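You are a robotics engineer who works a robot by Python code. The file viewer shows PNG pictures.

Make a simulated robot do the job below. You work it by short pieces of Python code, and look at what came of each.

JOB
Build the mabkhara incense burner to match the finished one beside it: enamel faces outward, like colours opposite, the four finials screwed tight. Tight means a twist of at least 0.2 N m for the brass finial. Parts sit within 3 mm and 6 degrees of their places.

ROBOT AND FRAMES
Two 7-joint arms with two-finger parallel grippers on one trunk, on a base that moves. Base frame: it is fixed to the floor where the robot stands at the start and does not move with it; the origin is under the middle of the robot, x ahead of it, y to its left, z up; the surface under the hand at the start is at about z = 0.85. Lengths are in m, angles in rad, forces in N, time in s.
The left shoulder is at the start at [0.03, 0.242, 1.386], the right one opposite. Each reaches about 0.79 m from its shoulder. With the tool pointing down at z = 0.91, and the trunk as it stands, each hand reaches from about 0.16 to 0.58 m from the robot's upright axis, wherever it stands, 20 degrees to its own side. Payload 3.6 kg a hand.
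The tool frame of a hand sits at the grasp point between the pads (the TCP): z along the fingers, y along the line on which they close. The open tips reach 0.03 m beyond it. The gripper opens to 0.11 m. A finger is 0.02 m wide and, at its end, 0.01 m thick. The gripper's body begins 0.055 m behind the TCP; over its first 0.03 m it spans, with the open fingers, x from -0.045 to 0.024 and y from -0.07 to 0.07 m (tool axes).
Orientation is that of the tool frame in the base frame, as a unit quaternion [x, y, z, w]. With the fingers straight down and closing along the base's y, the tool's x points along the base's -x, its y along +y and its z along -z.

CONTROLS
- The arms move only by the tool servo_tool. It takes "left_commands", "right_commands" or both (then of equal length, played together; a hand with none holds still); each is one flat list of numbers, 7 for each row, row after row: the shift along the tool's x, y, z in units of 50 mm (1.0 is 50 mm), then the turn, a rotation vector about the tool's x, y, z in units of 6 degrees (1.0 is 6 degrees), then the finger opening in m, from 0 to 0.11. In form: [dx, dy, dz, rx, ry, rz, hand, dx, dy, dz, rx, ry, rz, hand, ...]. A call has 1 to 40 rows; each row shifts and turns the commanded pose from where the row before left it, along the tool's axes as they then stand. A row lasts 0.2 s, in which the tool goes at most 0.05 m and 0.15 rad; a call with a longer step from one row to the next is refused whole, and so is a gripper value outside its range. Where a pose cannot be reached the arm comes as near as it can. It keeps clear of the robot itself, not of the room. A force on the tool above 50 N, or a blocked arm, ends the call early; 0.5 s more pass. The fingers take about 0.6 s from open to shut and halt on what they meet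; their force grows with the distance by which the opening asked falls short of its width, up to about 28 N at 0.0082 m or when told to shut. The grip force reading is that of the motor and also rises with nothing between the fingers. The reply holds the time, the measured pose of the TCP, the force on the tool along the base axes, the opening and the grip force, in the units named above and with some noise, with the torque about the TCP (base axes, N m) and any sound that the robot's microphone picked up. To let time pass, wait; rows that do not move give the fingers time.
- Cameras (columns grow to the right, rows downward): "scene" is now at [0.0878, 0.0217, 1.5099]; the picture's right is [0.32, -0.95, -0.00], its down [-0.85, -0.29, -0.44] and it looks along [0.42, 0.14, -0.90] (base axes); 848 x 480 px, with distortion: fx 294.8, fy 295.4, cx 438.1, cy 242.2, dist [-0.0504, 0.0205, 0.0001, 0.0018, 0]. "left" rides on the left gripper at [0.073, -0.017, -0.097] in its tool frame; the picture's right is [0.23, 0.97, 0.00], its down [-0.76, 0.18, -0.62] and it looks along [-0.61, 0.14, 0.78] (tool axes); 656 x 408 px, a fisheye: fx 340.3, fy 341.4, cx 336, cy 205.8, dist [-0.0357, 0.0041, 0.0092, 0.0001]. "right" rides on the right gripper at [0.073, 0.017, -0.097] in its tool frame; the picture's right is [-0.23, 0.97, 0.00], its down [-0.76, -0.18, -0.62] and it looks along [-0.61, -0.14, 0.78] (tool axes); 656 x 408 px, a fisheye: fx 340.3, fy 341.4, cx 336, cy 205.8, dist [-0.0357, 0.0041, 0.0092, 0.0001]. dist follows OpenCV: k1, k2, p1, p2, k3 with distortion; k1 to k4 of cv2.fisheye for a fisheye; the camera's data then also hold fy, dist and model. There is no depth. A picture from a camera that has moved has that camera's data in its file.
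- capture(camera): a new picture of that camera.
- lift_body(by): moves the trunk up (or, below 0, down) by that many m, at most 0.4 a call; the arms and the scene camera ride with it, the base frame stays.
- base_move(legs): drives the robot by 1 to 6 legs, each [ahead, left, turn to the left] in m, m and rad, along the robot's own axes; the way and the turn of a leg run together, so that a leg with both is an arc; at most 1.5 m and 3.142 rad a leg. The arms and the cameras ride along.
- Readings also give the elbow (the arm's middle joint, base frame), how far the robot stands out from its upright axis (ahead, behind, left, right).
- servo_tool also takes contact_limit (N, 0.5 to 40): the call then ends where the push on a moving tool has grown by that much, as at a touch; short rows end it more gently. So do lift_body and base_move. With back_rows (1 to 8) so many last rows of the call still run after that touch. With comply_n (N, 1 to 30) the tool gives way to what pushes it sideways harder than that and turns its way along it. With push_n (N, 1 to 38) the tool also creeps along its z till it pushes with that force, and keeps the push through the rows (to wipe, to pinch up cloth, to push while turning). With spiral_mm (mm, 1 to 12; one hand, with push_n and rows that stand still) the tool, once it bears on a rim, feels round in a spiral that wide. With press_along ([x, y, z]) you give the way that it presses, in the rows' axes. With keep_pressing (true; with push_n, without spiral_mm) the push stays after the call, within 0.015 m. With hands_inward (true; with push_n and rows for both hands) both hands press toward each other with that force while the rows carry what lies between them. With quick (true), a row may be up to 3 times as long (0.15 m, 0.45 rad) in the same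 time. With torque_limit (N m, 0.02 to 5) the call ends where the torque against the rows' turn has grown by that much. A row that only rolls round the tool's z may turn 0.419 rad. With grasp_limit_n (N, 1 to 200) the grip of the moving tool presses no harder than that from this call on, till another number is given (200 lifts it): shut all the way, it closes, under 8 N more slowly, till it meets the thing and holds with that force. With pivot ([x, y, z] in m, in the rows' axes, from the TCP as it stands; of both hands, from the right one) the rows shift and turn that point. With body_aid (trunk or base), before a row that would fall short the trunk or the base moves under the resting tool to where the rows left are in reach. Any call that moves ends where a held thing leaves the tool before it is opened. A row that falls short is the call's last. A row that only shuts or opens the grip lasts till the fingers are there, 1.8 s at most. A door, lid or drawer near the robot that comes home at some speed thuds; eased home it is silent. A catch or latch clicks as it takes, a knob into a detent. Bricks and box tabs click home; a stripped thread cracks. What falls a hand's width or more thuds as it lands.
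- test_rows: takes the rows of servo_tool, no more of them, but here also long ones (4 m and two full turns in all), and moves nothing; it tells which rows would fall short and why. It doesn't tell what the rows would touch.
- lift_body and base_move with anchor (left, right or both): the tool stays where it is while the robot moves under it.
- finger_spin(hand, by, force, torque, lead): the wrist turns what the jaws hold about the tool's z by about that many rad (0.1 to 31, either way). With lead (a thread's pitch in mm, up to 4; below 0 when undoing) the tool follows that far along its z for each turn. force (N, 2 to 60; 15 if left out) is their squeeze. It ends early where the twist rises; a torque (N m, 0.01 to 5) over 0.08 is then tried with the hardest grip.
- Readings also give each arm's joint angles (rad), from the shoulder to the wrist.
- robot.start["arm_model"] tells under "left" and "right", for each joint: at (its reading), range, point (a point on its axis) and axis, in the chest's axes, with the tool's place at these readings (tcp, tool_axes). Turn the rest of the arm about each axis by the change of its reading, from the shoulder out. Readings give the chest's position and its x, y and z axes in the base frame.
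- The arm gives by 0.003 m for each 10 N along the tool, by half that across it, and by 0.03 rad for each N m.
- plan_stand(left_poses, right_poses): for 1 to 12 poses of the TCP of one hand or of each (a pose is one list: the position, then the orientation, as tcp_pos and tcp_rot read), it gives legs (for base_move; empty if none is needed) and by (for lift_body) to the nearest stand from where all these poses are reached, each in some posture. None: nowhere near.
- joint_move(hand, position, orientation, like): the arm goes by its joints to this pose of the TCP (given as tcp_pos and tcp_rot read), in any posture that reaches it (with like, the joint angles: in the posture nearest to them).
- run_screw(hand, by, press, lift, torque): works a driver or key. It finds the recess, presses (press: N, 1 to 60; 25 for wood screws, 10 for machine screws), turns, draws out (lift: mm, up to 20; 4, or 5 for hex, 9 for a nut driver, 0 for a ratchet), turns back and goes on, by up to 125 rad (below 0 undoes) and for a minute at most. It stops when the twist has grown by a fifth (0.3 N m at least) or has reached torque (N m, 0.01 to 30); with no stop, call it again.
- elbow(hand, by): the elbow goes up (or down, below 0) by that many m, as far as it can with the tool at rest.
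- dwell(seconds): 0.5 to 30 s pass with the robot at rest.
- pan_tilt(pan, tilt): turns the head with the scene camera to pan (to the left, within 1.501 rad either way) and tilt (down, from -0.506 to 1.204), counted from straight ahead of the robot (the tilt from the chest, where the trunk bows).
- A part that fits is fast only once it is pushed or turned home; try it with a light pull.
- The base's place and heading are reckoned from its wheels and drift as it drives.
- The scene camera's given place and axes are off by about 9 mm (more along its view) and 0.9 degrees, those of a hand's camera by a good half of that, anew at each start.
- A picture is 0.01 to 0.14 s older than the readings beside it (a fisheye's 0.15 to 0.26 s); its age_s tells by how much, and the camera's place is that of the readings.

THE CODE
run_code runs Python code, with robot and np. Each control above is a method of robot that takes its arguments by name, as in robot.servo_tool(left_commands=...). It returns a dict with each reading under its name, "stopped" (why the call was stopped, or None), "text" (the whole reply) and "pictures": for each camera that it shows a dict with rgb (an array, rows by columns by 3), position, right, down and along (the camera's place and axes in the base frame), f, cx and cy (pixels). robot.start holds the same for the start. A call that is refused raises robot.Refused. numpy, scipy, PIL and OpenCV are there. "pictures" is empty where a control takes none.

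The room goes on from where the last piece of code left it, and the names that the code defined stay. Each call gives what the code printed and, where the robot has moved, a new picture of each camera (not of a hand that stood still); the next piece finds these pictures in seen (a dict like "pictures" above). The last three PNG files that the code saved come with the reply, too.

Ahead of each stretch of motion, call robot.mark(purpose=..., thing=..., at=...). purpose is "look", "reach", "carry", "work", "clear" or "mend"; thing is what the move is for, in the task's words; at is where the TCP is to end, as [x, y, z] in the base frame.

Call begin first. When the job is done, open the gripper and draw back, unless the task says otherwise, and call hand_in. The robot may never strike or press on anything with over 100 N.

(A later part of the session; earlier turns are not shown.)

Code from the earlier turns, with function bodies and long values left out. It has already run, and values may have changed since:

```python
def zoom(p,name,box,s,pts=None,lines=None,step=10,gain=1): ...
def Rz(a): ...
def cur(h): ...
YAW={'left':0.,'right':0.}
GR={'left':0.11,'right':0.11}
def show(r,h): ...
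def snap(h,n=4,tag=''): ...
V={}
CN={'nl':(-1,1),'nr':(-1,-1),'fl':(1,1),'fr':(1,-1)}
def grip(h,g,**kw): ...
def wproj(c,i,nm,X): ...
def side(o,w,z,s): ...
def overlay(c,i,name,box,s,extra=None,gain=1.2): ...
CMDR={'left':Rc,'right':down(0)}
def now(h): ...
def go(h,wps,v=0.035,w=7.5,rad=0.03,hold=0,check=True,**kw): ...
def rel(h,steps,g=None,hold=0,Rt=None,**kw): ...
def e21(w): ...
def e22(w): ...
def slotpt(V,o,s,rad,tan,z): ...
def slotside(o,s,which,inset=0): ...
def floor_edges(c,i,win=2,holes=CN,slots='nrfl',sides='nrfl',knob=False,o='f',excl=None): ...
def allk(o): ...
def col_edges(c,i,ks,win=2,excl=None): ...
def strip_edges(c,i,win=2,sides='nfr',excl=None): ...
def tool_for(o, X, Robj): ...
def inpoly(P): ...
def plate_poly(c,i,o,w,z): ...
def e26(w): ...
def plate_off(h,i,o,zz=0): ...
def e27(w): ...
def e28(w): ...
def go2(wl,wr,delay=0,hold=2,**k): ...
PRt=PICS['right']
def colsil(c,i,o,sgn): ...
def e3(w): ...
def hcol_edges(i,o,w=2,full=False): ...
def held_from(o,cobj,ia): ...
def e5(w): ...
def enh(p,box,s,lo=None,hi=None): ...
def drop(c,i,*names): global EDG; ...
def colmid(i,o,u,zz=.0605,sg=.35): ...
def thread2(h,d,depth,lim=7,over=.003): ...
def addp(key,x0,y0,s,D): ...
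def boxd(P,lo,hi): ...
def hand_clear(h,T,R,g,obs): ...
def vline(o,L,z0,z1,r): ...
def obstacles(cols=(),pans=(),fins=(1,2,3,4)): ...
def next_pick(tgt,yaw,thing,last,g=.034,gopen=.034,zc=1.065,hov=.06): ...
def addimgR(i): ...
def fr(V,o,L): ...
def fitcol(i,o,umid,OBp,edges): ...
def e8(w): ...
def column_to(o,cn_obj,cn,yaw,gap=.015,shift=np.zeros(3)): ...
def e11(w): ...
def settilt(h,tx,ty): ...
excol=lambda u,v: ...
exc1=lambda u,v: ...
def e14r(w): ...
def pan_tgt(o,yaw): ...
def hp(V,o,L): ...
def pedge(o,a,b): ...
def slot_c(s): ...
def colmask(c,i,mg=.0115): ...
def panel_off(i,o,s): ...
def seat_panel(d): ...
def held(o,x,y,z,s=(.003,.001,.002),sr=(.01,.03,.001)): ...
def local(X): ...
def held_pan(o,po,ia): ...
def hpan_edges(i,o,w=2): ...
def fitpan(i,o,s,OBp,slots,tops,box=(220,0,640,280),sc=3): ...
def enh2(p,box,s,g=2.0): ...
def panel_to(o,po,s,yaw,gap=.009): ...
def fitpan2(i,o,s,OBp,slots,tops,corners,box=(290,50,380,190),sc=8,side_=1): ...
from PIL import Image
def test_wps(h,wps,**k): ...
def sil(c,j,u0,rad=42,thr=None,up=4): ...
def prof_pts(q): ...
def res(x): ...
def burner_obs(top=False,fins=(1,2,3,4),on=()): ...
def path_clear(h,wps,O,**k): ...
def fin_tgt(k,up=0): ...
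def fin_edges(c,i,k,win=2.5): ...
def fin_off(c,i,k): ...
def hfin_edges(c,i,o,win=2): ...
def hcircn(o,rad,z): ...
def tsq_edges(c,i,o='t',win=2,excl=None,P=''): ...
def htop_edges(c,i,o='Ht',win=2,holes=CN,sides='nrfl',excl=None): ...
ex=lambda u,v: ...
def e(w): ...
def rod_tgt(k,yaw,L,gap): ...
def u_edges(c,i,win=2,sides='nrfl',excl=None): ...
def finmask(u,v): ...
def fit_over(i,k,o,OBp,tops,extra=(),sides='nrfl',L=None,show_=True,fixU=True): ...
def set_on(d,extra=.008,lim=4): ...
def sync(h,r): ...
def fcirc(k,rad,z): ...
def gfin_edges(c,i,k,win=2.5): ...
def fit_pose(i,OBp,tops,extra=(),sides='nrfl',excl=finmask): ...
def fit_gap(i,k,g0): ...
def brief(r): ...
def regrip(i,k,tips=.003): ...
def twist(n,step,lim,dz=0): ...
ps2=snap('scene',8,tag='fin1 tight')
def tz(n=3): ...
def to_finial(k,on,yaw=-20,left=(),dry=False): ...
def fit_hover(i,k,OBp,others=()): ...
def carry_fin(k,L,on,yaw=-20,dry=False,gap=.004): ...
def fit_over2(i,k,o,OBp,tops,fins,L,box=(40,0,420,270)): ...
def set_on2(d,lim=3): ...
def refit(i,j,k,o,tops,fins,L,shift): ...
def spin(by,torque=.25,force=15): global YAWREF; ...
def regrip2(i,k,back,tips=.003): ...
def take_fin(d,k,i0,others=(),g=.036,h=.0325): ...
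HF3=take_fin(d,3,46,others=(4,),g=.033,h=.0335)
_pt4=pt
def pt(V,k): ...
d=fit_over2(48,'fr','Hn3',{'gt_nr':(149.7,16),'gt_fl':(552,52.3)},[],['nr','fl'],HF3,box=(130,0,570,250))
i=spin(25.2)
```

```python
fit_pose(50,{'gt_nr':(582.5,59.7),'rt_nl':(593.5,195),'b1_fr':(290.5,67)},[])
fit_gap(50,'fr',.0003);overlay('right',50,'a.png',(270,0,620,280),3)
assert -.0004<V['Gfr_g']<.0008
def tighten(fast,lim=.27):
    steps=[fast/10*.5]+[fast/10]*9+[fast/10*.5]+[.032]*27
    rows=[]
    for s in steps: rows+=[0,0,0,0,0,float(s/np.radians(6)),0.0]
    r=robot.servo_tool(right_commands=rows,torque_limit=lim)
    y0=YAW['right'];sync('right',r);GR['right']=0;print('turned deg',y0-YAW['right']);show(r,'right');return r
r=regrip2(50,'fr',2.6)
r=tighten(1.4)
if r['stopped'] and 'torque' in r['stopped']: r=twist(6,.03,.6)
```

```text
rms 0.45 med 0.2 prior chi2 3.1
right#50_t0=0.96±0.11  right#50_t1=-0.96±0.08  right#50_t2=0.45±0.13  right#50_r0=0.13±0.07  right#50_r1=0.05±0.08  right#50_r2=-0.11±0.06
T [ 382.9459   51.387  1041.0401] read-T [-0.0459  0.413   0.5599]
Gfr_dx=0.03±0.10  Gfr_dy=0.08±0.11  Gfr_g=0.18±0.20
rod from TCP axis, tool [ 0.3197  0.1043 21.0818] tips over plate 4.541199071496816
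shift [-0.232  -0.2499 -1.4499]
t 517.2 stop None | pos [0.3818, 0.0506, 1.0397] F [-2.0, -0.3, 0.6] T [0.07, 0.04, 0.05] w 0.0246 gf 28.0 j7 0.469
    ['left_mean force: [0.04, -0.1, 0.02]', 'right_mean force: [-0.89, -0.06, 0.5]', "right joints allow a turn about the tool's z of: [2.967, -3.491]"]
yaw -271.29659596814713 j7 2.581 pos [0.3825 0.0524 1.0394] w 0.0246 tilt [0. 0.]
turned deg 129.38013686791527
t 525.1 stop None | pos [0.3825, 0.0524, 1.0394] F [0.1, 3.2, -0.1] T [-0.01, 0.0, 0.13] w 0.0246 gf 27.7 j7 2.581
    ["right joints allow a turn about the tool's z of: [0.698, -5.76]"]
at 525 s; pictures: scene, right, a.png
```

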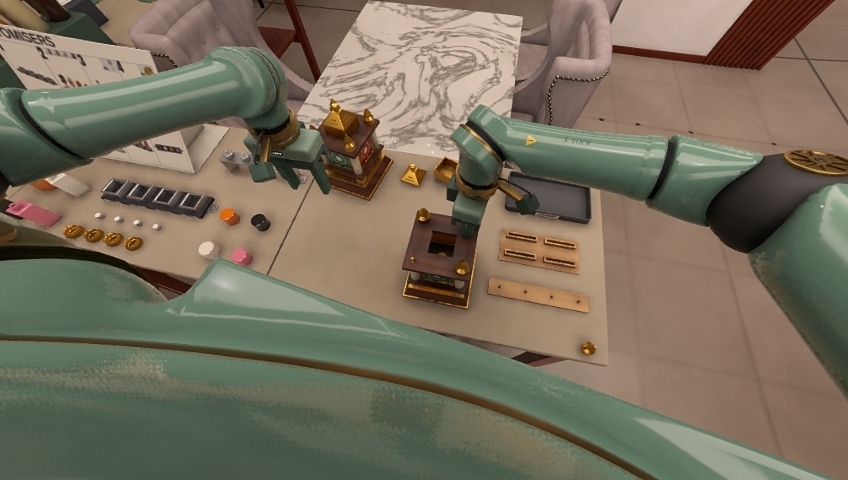

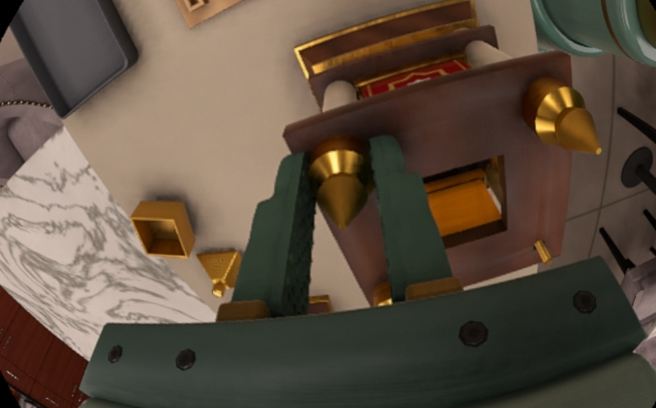

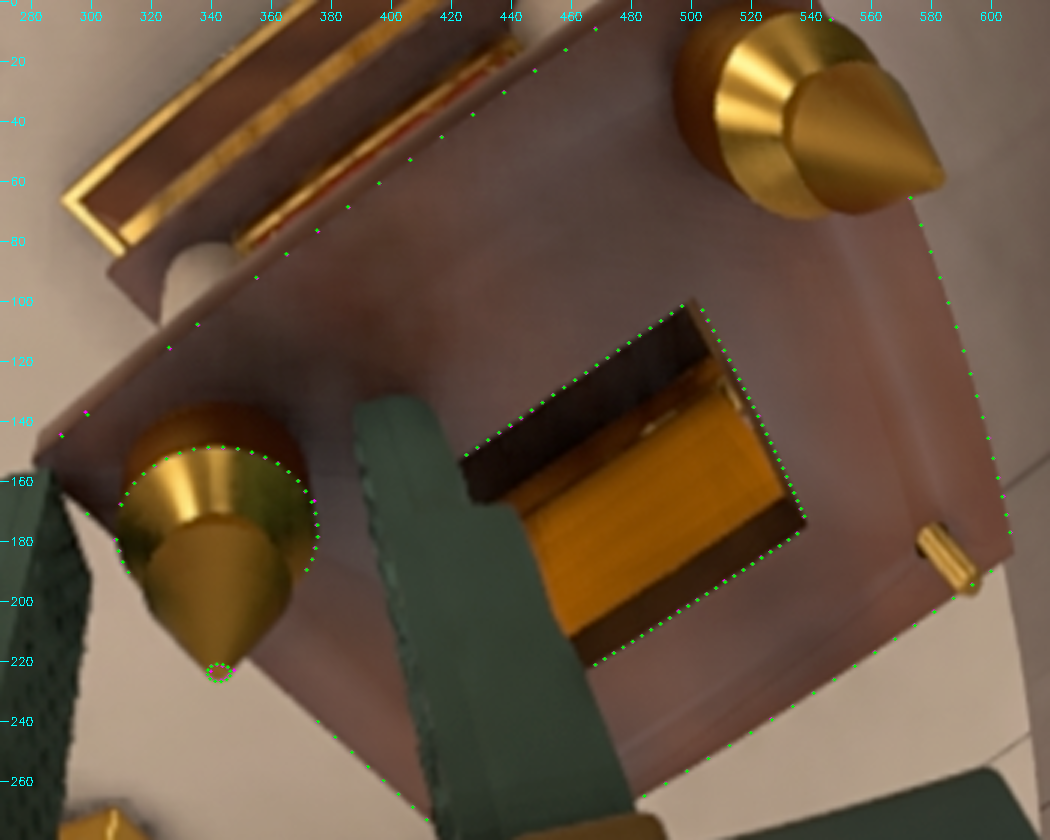

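```python
b=tz(3);print(b)
r=twist(13,.04,float(round(.27-max(0,b[1:].mean()),2)))
```

```text
[0.09 0.11 0.09]
yaw -301.3342227736007 j7 3.009 pos [0.3829 0.0523 1.0393] w 0.0246 tilt [ 0.1122 -0.1998]
turned deg 30.037626805453556
t 529.6 stop None | pos [0.3829, 0.0523, 1.0393] F [-0.2, 3.7, 0.1] T [-0.02, -0.01, 0.22] w 0.0246 gf 28.7 j7 3.009
    ['left_mean force: [0.07, 0.36, -0.28]', 'right_mean force: [-0.31, 3.29, 0.19]', "right joints allow a turn about the tool's z of: [0.175, -6.283]"]
at 530 s; pictures: scene, right
```

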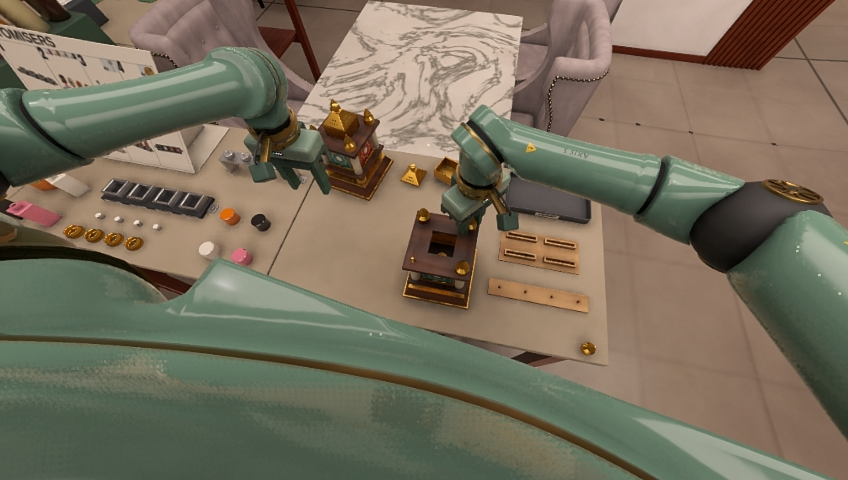

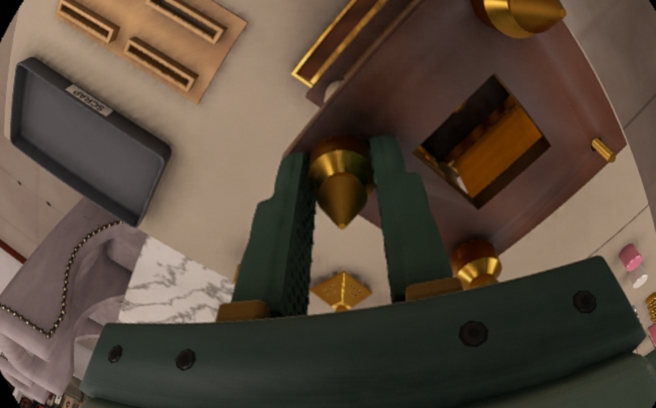

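```python
p=snap('right',8,tag='fin3 twisted');i=len(PRt)-1;addimgR(i)
zoom(p,'b.png',(0,0,656,408),2,step=50,gain=1.2,lines=[wproj('right',i,'w',side('U','ts','tt',s)(V,np.linspace(0,1,9))) for s in 'nrfl']+[wproj('right',i,'w',side('lid','lids','lidh',s)(V,np.linspace(0,1,9))) for s in 'nrfl'])
ps3=snap('scene',8,tag='fin3')
ims=[]
for q in (ps2,ps3):
    zoom(q,'t.png',(390,240,500,320),8,step=20,gain=1.3);ims.append(np.array(Image.open('t.png')))
Image.fromarray(np.hstack(ims)).save('c.png')
print(ps2['position'],ps3['position'],ps2['along'],ps3['along'])
```

```text
right 51 fin3 twisted camTCP [0.3827 0.0517 1.0387] read-cam mm [0.1872 0.6135 0.5611] yaw 58.69 tilt [0.2079 0.0508]
[0.0876 0.0219 1.5073] [0.0879 0.0226 1.508 ] [ 0.4167  0.1402 -0.8982] [ 0.4164  0.1397 -0.8984]
at 530 s; pictures: b.png, t.png, c.png
```

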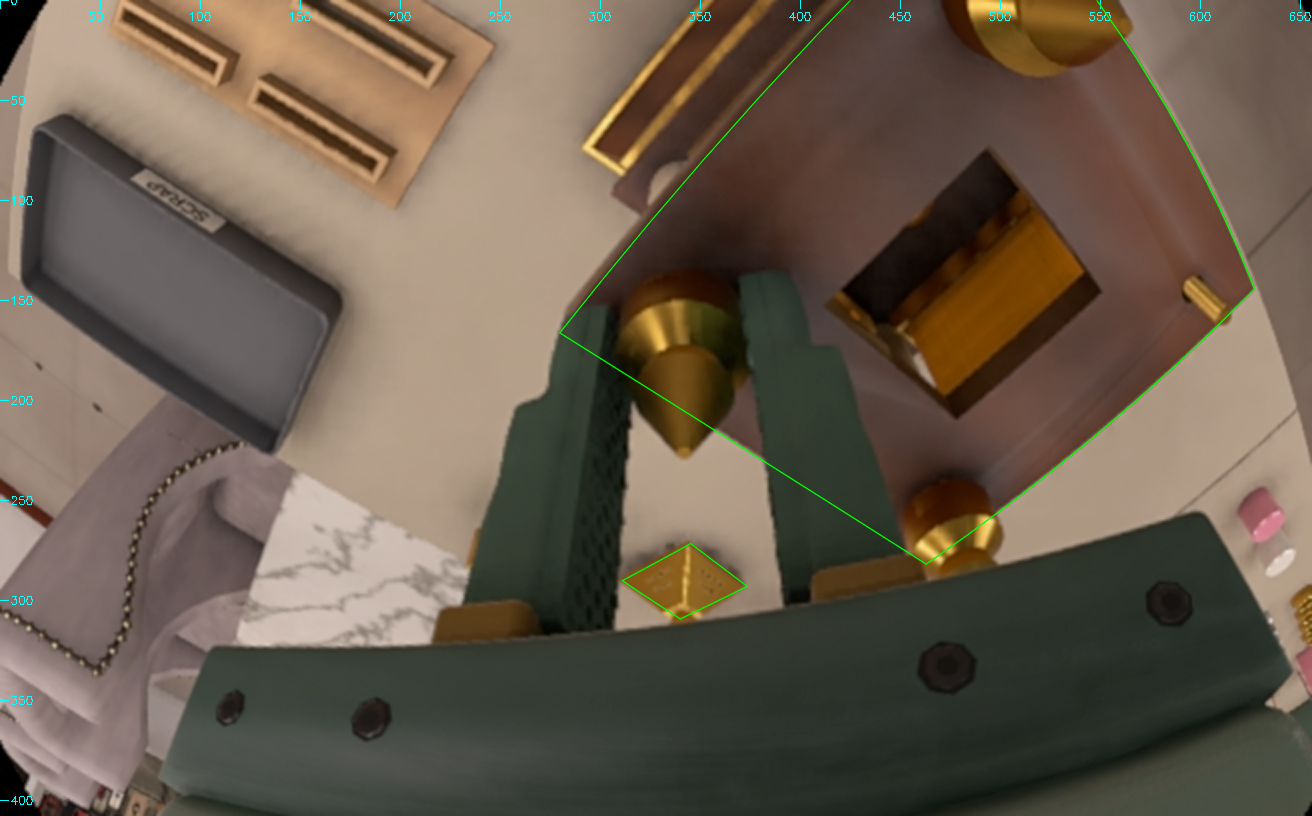

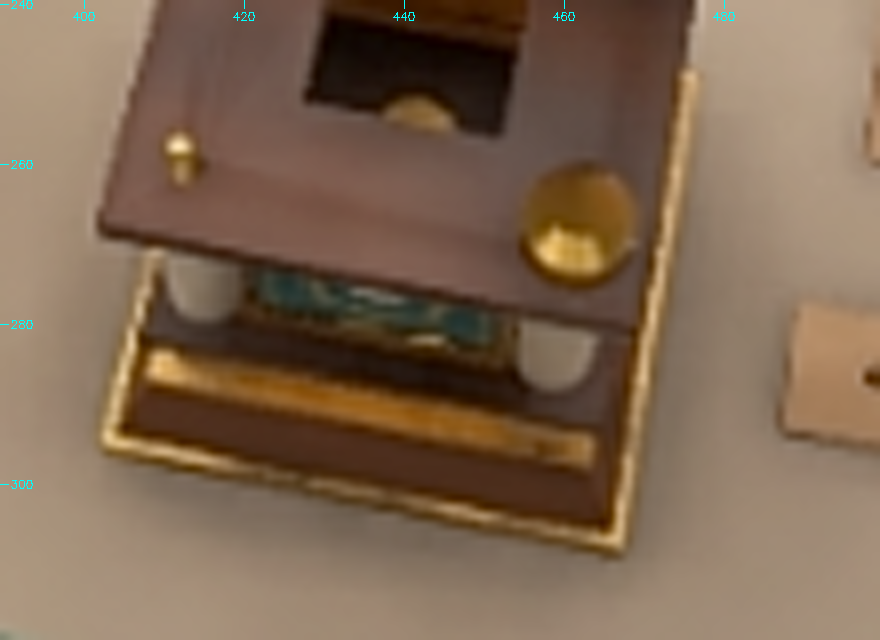

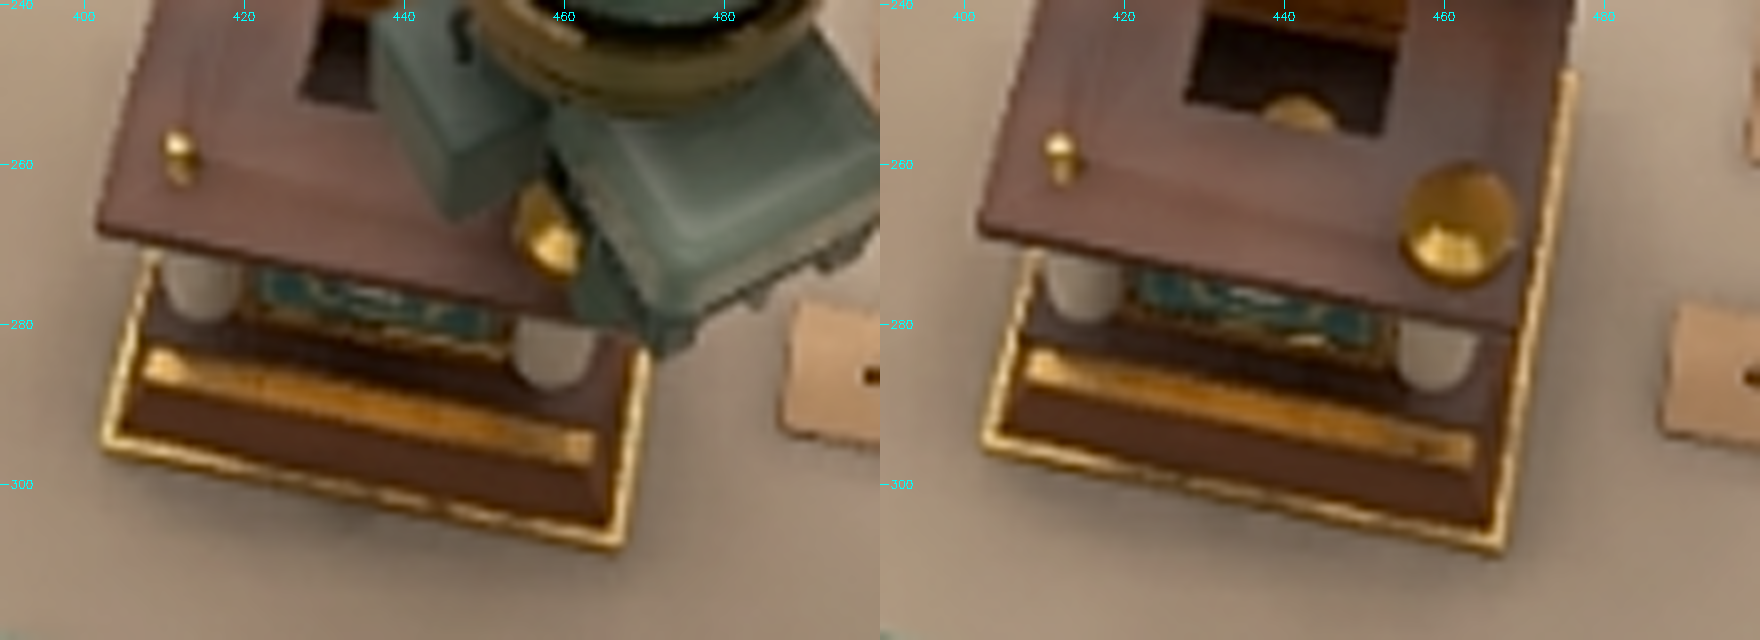

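```python
fit_pose(51,{'gt_nr':(564,13),'rt_nl':(611,157),'b1_fr':(291,74)},[])
fit_gap(51,'fr',.0)
grip('right',.036)
r=regrip2(51,'fr',1.8)
r=twist(26,.055,.27)
```

```text
rms 0.71 med 0.15 prior chi2 2.2
right#51_t0=0.37±0.09  right#51_t1=0.01±0.09  right#51_t2=0.27±0.16  right#51_r0=0.05±0.07  right#51_r1=0.05±0.08  right#51_r2=0.15±0.07
T [ 383.0796   51.7011 1039.0137] read-T [-0.1796  0.5989  0.2863]
Gfr_dx=0.06±0.11  Gfr_dy=-0.08±0.09  Gfr_g=-0.26±0.20
rod from TCP axis, tool [ 0.7269  0.0496 19.0533] tips over plate 2.5148353623779105
t 531.0 stop None | pos [0.3824, 0.0516, 1.0413] F [1.3, -0.3, 0.2] T [-0.02, -0.02, -0.03] w 0.0356 gf 0.1 j7 3.014
    ['left_mean force: [0.25, 0.04, -0.03]', 'right_mean force: [0.05, 0.62, -0.41]', "right joints allow a turn about the tool's z of: [0.175, -6.283]"]
shift [-0.3657 -0.564   0.4852]
t 534.2 stop None | pos [0.3823, 0.0514, 1.0413] F [1.4, 3.1, 0.4] T [-0.04, 0.01, 0.04] w 0.0254 gf 27.8 j7 1.384
    ['left_mean force: [-0.1, 0.07, -0.09]', 'right_mean force: [-0.29, 0.65, -0.31]', "right joints allow a turn about the tool's z of: [1.92, -4.538]"]
yaw -258.3931631337648 j7 2.349 pos [0.382  0.0498 1.0402] w 0.0245 tilt [ 0.25  -0.056]
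turned deg 60.364039056597306
t 540.0 stop stopped in row 21 (right hand): the torque grew by the amount asked; the commanded pose is now the measured one | pos [0.382, 0.0498, 1.0402] F [0.9, 0.3, 0.6] T [0.07, 0.01, -0.18] w 0.0245 gf 27.8 j7 2.349
    ["right joints allow a turn about the tool's z of: [0.873, -5.585]", 'stopped in row 21 (right hand): the torque grew by the amount asked; the commanded pose is now the measured one']
at 540 s; pictures: scene, right
```

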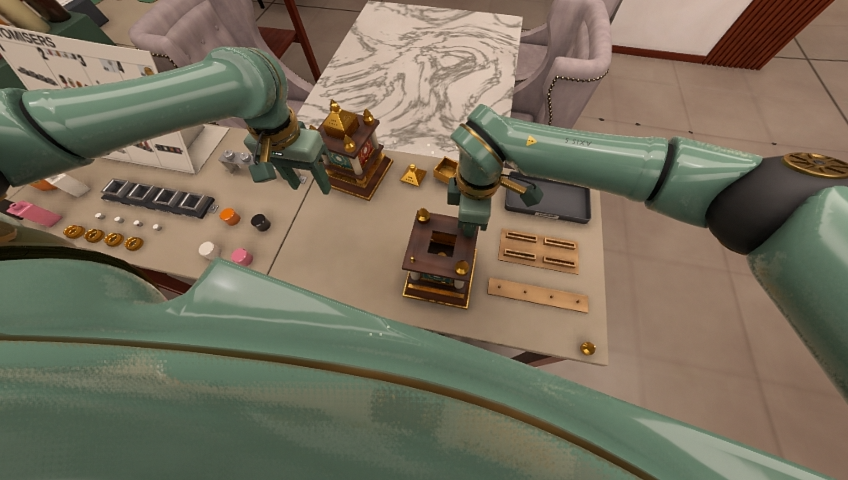

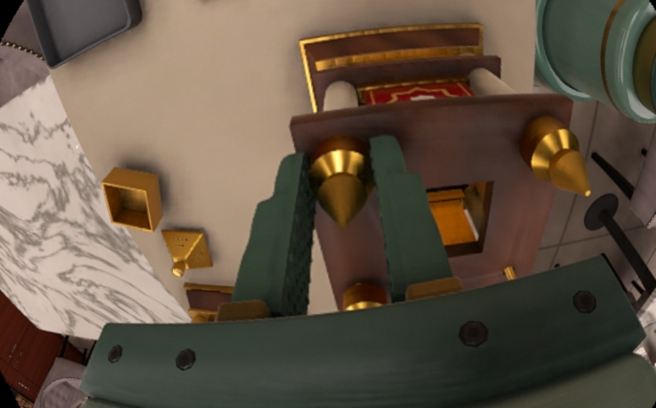

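```python
r=twist(5,.05,.62)
```

```text
yaw -271.86227597035736 j7 2.56 pos [0.382  0.0499 1.0402] w 0.0245 tilt [ 0.077  -0.2442]
turned deg 13.469112836592558
t 542.2 stop None | pos [0.382, 0.0499, 1.0402] F [1.6, 0.8, 0.4] T [0.06, -0.01, 0.21] w 0.0245 gf 28.0 j7 2.56
    ['left_mean force: [-0.14, -0.37, -0.01]', 'right_mean force: [1.89, 0.9, -0.34]', "right joints allow a turn about the tool's z of: [0.698, -5.76]"]
at 542 s; pictures: scene, right
```

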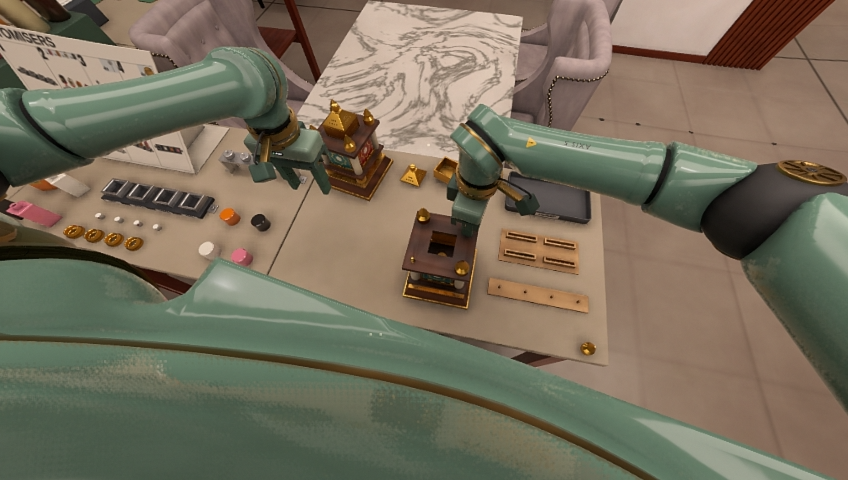

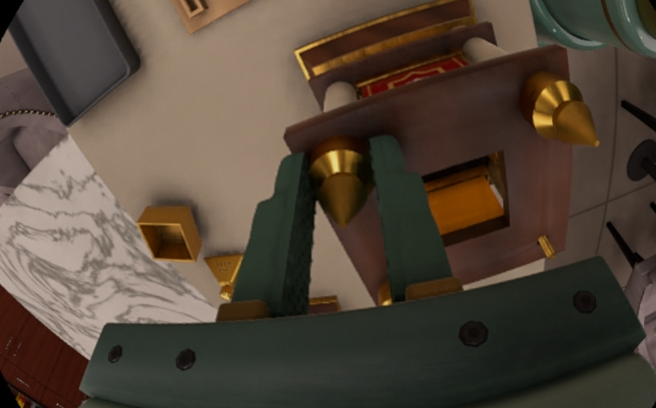

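```python
CMDR['right']=cur('right')[1]
i=to_finial(4,['nr','fl','fr'],left=(),dry=True)
i=to_finial(4,['nr','fl','fr'],left=())
zoom(PRt[i],'b.png',(0,0,656,408),2,step=50,gain=1.2)
```

```text
33 [(np.float64(6.7), 'Ffr', 'tip-'), (np.float64(6.8), 'Ffr', 'fin-'), (np.float64(8.2), 'Ffr', 'tip+'), (np.float64(8.2), 'Ffr', 'fin+'), (np.float64(46.5), 'rodfr', 'tip-'), (np.float64(52.8), 'Fnr', 'tip-'), (np.float64(60.1), 'Fnr', 'fin-')]
every row is in reach
33 [(np.float64(6.7), 'Ffr', 'tip-'), (np.float64(6.8), 'Ffr', 'fin-'), (np.float64(8.2), 'Ffr', 'tip+'), (np.float64(8.2), 'Ffr', 'fin+'), (np.float64(46.5), 'rodfr', 'tip-'), (np.float64(52.8), 'Fnr', 'tip-'), (np.float64(60.1), 'Fnr', 'fin-')]
t 543.0 stop None | pos [0.3814, 0.0504, 1.0414] F [0.0, 0.2, 0.1] T [0.0, -0.01, 0.01] w 0.0395 gf 0.1 j7 2.569
    ['left_mean force: [-0.11, -0.29, -0.05]', 'right_mean force: [0.66, -0.11, -0.52]', "right joints allow a turn about the tool's z of: [0.698, -5.76]"]
t 550.1 stop None | pos [0.2623, -0.258, 0.8931] F [-0.2, 0.2, 0.0] T [-0.01, -0.02, -0.03] w 0.0416 gf 0.1 j7 -1.553
    ['left_mean force: [0.01, 0.29, 0.21]', 'right_mean force: [0.46, 0.09, -0.57]', "right joints allow a turn about the tool's z of: [5.061, -1.745]"]
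right 52 hover fin4 camTCP [ 0.2617 -0.2595  0.8912] read-cam mm [0.5573 1.5181 1.9078] yaw -20.36 tilt [-0.0396  0.3686]
at 550 s; pictures: scene, right, b.png
```

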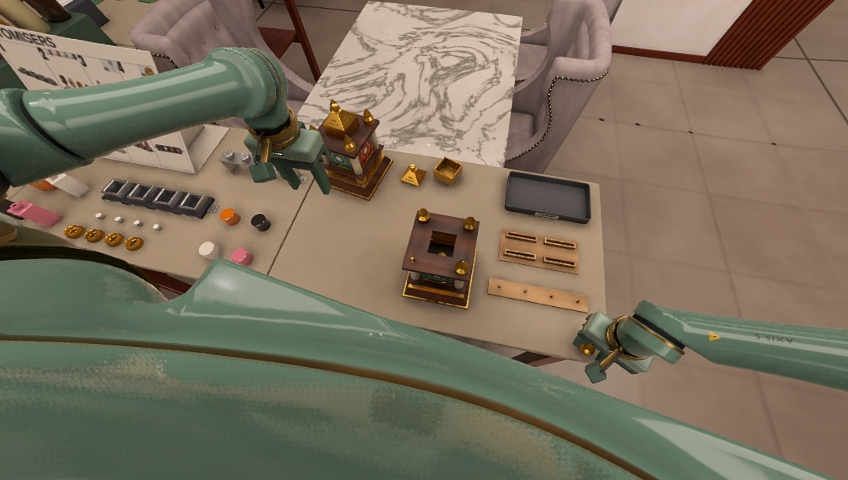

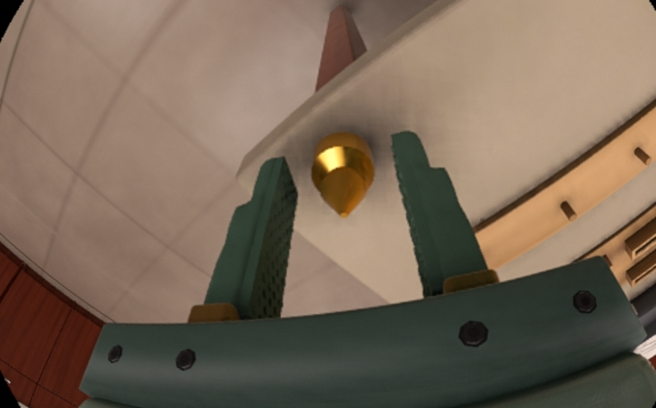

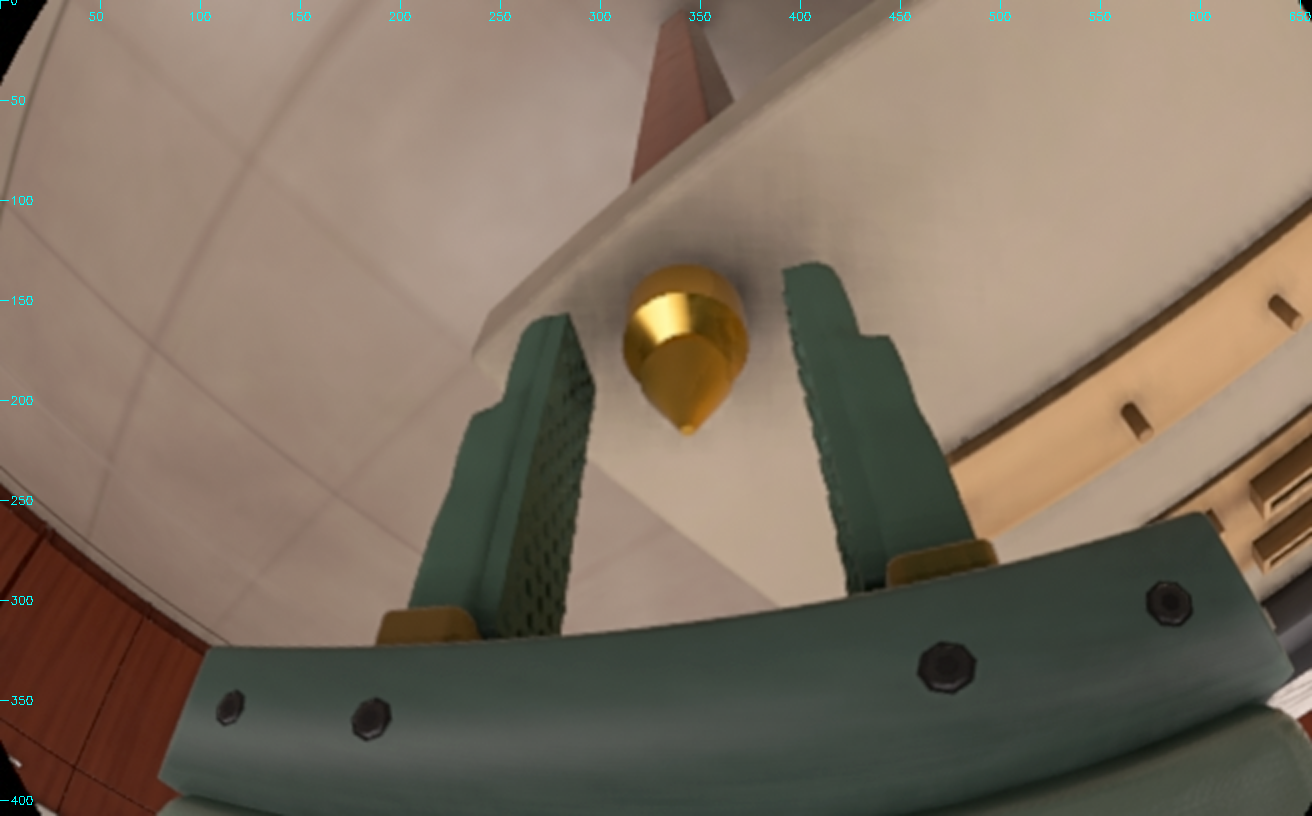

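```python
d,L=fit_hover(52,4,{'fin4':(343.7,215)})
```

```text
rms 0.67 med 0.32 prior chi2 2.3
rms 0.67 med 0.32 prior chi2 2.3
right#52_t0=0.51±0.54  right#52_t1=0.10±0.67  right#52_t2=1.96±0.26  right#52_r0=0.03±0.10  right#52_r1=-0.00±0.10  right#52_r2=-0.00±0.11  fin4_x=264.82±0.55  fin4_y=-260.58±0.67
T [ 262.2483 -259.4177  893.1518] read-T [ 0.0517  1.4177 -0.0518]
finial base in tool [-2.9499 -0.4674 42.4402] world [  2.574   -1.1658 -42.4512]
at 550 s; pictures: a.png
```

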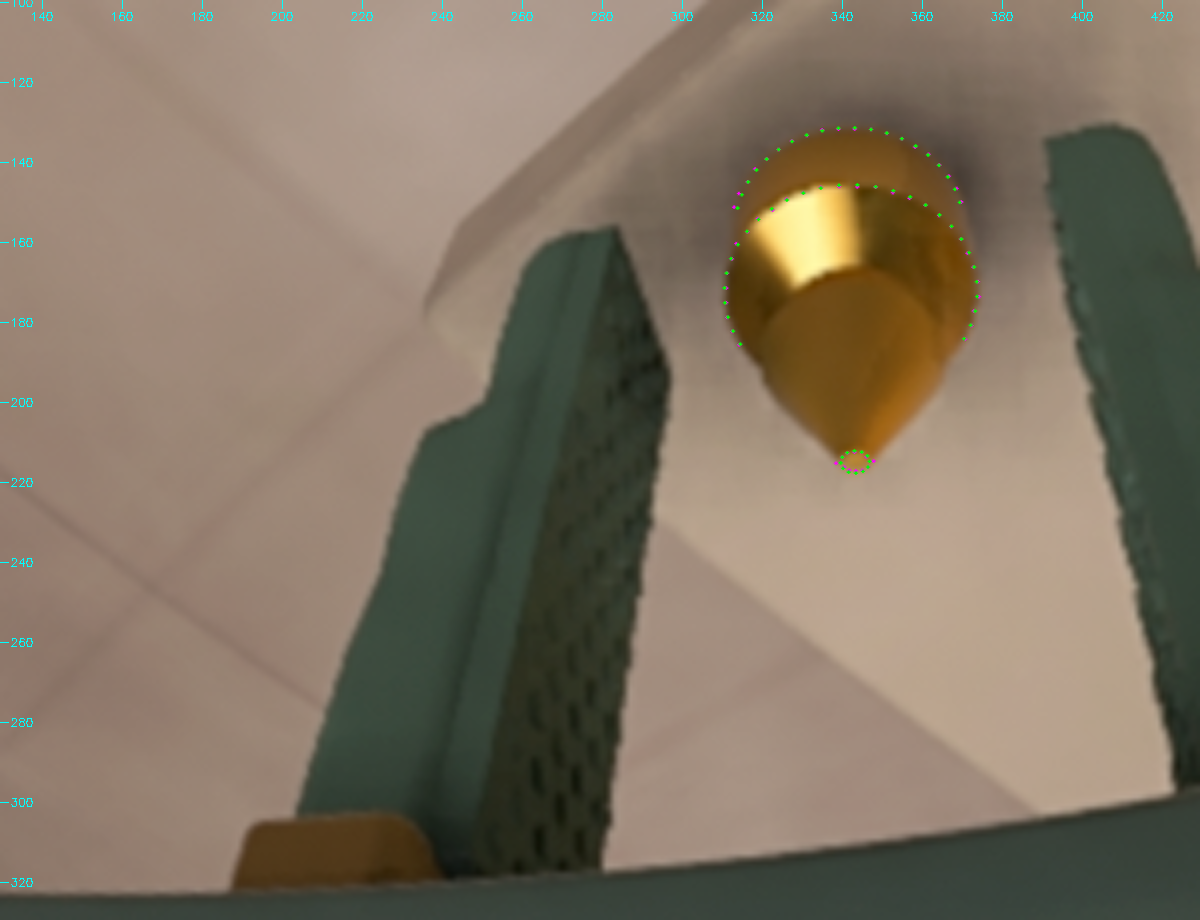

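```python
HF4=take_fin(d,4,52)
assert abs(HF4[0])<.0015 and .031<HF4[2]<.036
carry_fin('nl',HF4,['nr','fl','fr'],dry=True)
```

```text
t 551.0 stop None | pos [0.2675, -0.2594, 0.8829] F [-0.1, 0.8, 0.8] T [0.02, 0.02, 0.0] w 0.0357 gf 0.1 j7 -1.56
    ["right joints allow a turn about the tool's z of: [5.061, -1.745]"]
t 552.3 stop None | pos [0.2664, -0.2599, 0.8827] F [1.3, -0.1, 0.7] T [-0.02, 0.0, 0.0] w 0.0248 gf 27.2 j7 -1.555
    ['left_mean force: [-0.03, 0.1, 0.11]', 'right_mean force: [0.18, -0.24, 0.3]', "right joints allow a turn about the tool's z of: [5.061, -1.745]"]
right 53 gripped fin4 camTCP [ 0.2656 -0.2597  0.8822] read-cam mm [ 0.8328 -0.2439  0.4696] yaw -20.45 tilt [0.0687 0.3397]
rms 0.72 med 0.41 prior chi2 1.3
right#53_t0=0.19±0.36  right#53_t1=-1.24±0.37  right#53_t2=0.43±0.23  right#53_r0=0.05±0.10  right#53_r1=-0.01±0.10  right#53_r2=0.00±0.11  fin4_x=265.00±0.35  fin4_y=-260.43±0.36
T [ 265.7593 -260.8969  882.6625] read-T [0.6407 0.9969 0.0375]
finial base in tool [ 0.8393 -0.0408 31.9632] world [ -0.7544   0.4717 -31.9618]
[(np.float64(5.0), 'rodnl', 'tip-'), (np.float64(5.1), 'rodnl', 'tip+'), (np.float64(16.9), 'Fnr', 'tip+'), (np.float64(19.3), 'colnl', 'tip-'), (np.float64(19.3), 'colnl', 'tip+'), (np.float64(19.6), 'Fnr', 'tip-'), (np.float64(38.8), 'Fnr', 'fin+')]
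every row is in reach
at 552 s; pictures: scene, right, a.png
```

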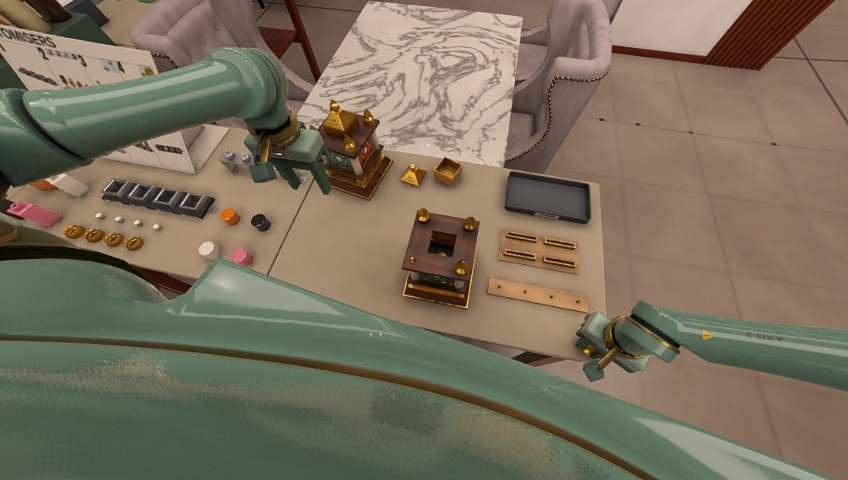

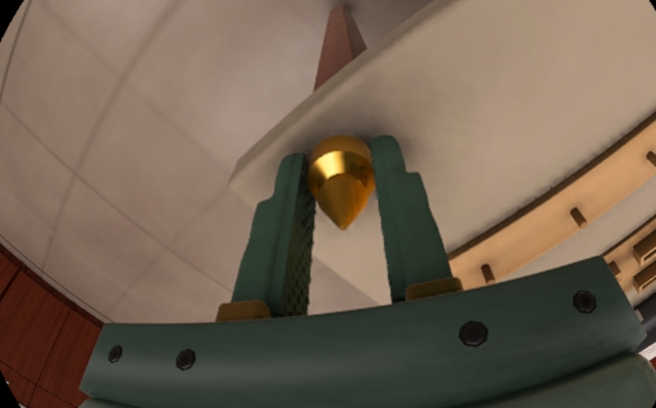

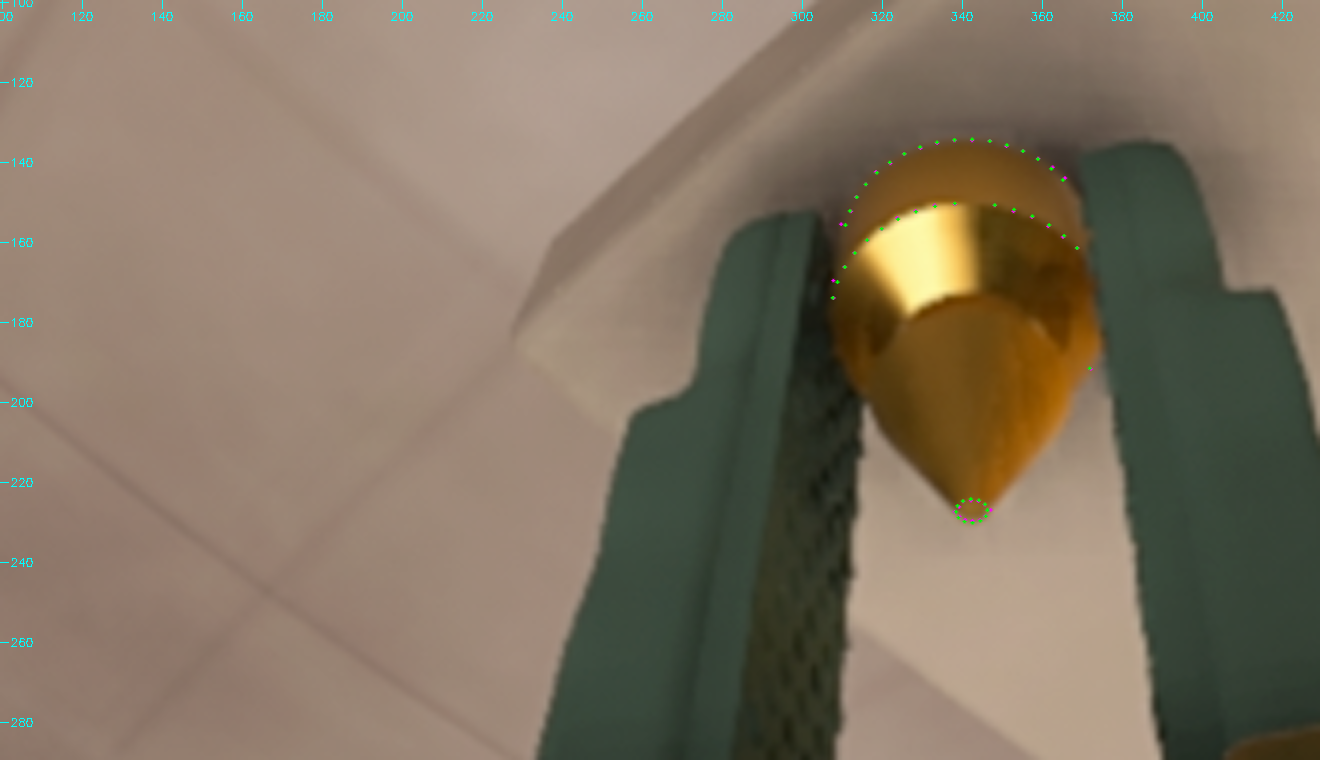

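```python
i=carry_fin('nl',HF4,['nr','fl','fr'])
```

```text
[(np.float64(5.0), 'rodnl', 'tip-'), (np.float64(5.1), 'rodnl', 'tip+'), (np.float64(16.9), 'Fnr', 'tip+'), (np.float64(19.3), 'colnl', 'tip-'), (np.float64(19.3), 'colnl', 'tip+'), (np.float64(19.6), 'Fnr', 'tip-'), (np.float64(38.8), 'Fnr', 'fin+')]
every row is in reach
t 556.9 stop None | pos [0.2819, 0.1314, 1.0585] F [-0.5, -0.1, -1.4] T [-0.01, 0.01, 0.04] w 0.0248 gf 28.4 j7 -1.417
    ['left_mean force: [-0.11, 0.3, 0.34]', 'right_mean force: [-0.09, 0.06, -0.84]', "right joints allow a turn about the tool's z of: [4.712, -1.745]"]
right 54 fin over nl camTCP [0.2815 0.1307 1.0579] read-cam mm [0.3579 0.7481 0.6248] yaw -20.38 tilt [0.0867 0.3051]
at 557 s; pictures: scene, right, b.png
```

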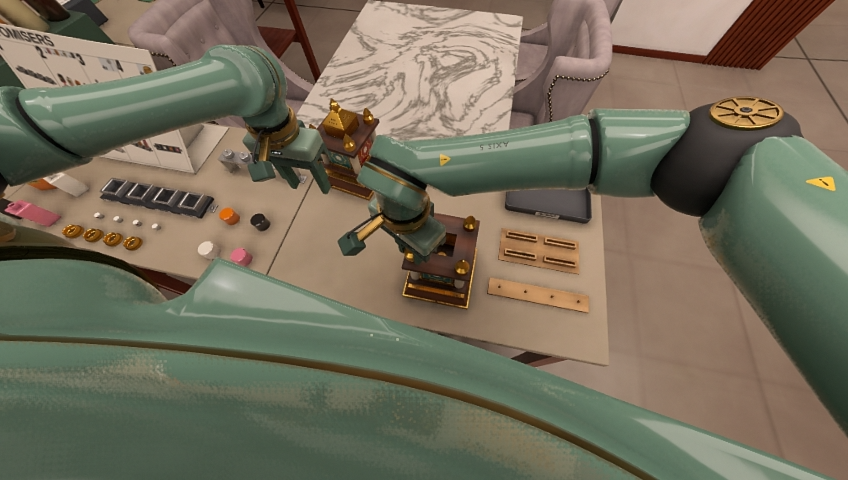

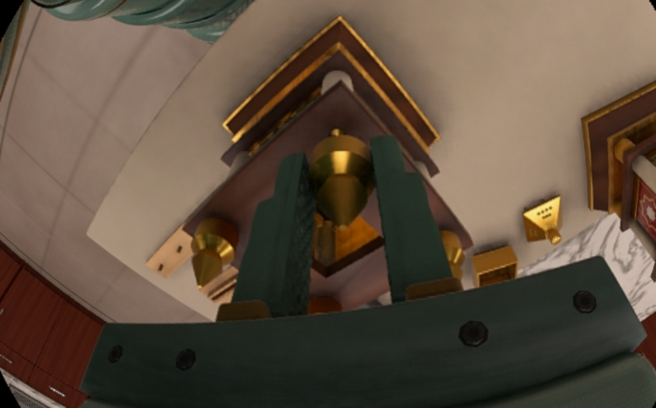

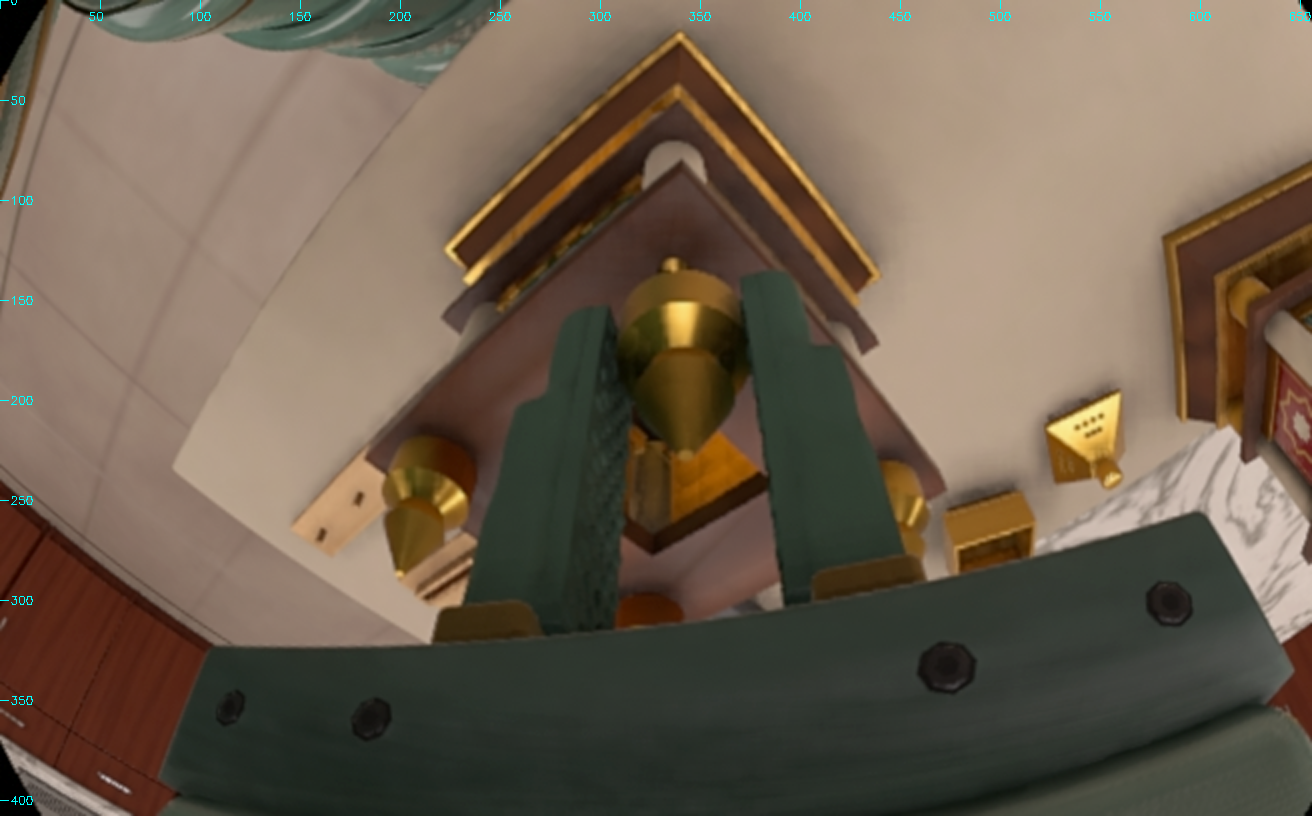

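```python
for q in('dx','dy','g'): V['Gfr_'+q]=0.
d=fit_over2(54,'nl','Hn4',{'gt_nr':(199.7,287),'b1_nl':(340.3,18),'b1_nr':(222,125.5),'b1_fl':(440,138)},[],['nr'],HF4,box=(170,0,490,300))
```

```text
rms 0.8 med 0.24 prior chi2 3.4
rms 0.81 med 0.25 prior chi2 3.5
right#54_t0=1.60±0.16  right#54_t1=0.71±0.17  right#54_t2=0.23±0.12  right#54_r0=-0.10±0.06  right#54_r1=-0.04±0.05  right#54_r2=-0.00±0.08  U_x=331.88±0.12  U_y=90.72±0.13  U_a=7.21±0.11
T [ 283.1397  131.3607 1058.1005] read-T [-1.2397  0.0393  0.3995]
Hn4_X=0.65±0.12  Hn4_Y=-0.02±0.11  Hn4_Z=32.23±0.24  Hn4_r0=0.21±0.18  Hn4_r1=0.08±0.21  Hn4_r2=-0.00±0.01
rod tip - finial base [-2.691  -1.0262 -5.9118] tool [ 2.1694 -1.9233  5.9024] | rod from TCP axis, tool [ 2.8224 -1.9409 38.1324] tilt [0.1223 0.2027]
at 557 s; pictures: a.png
```

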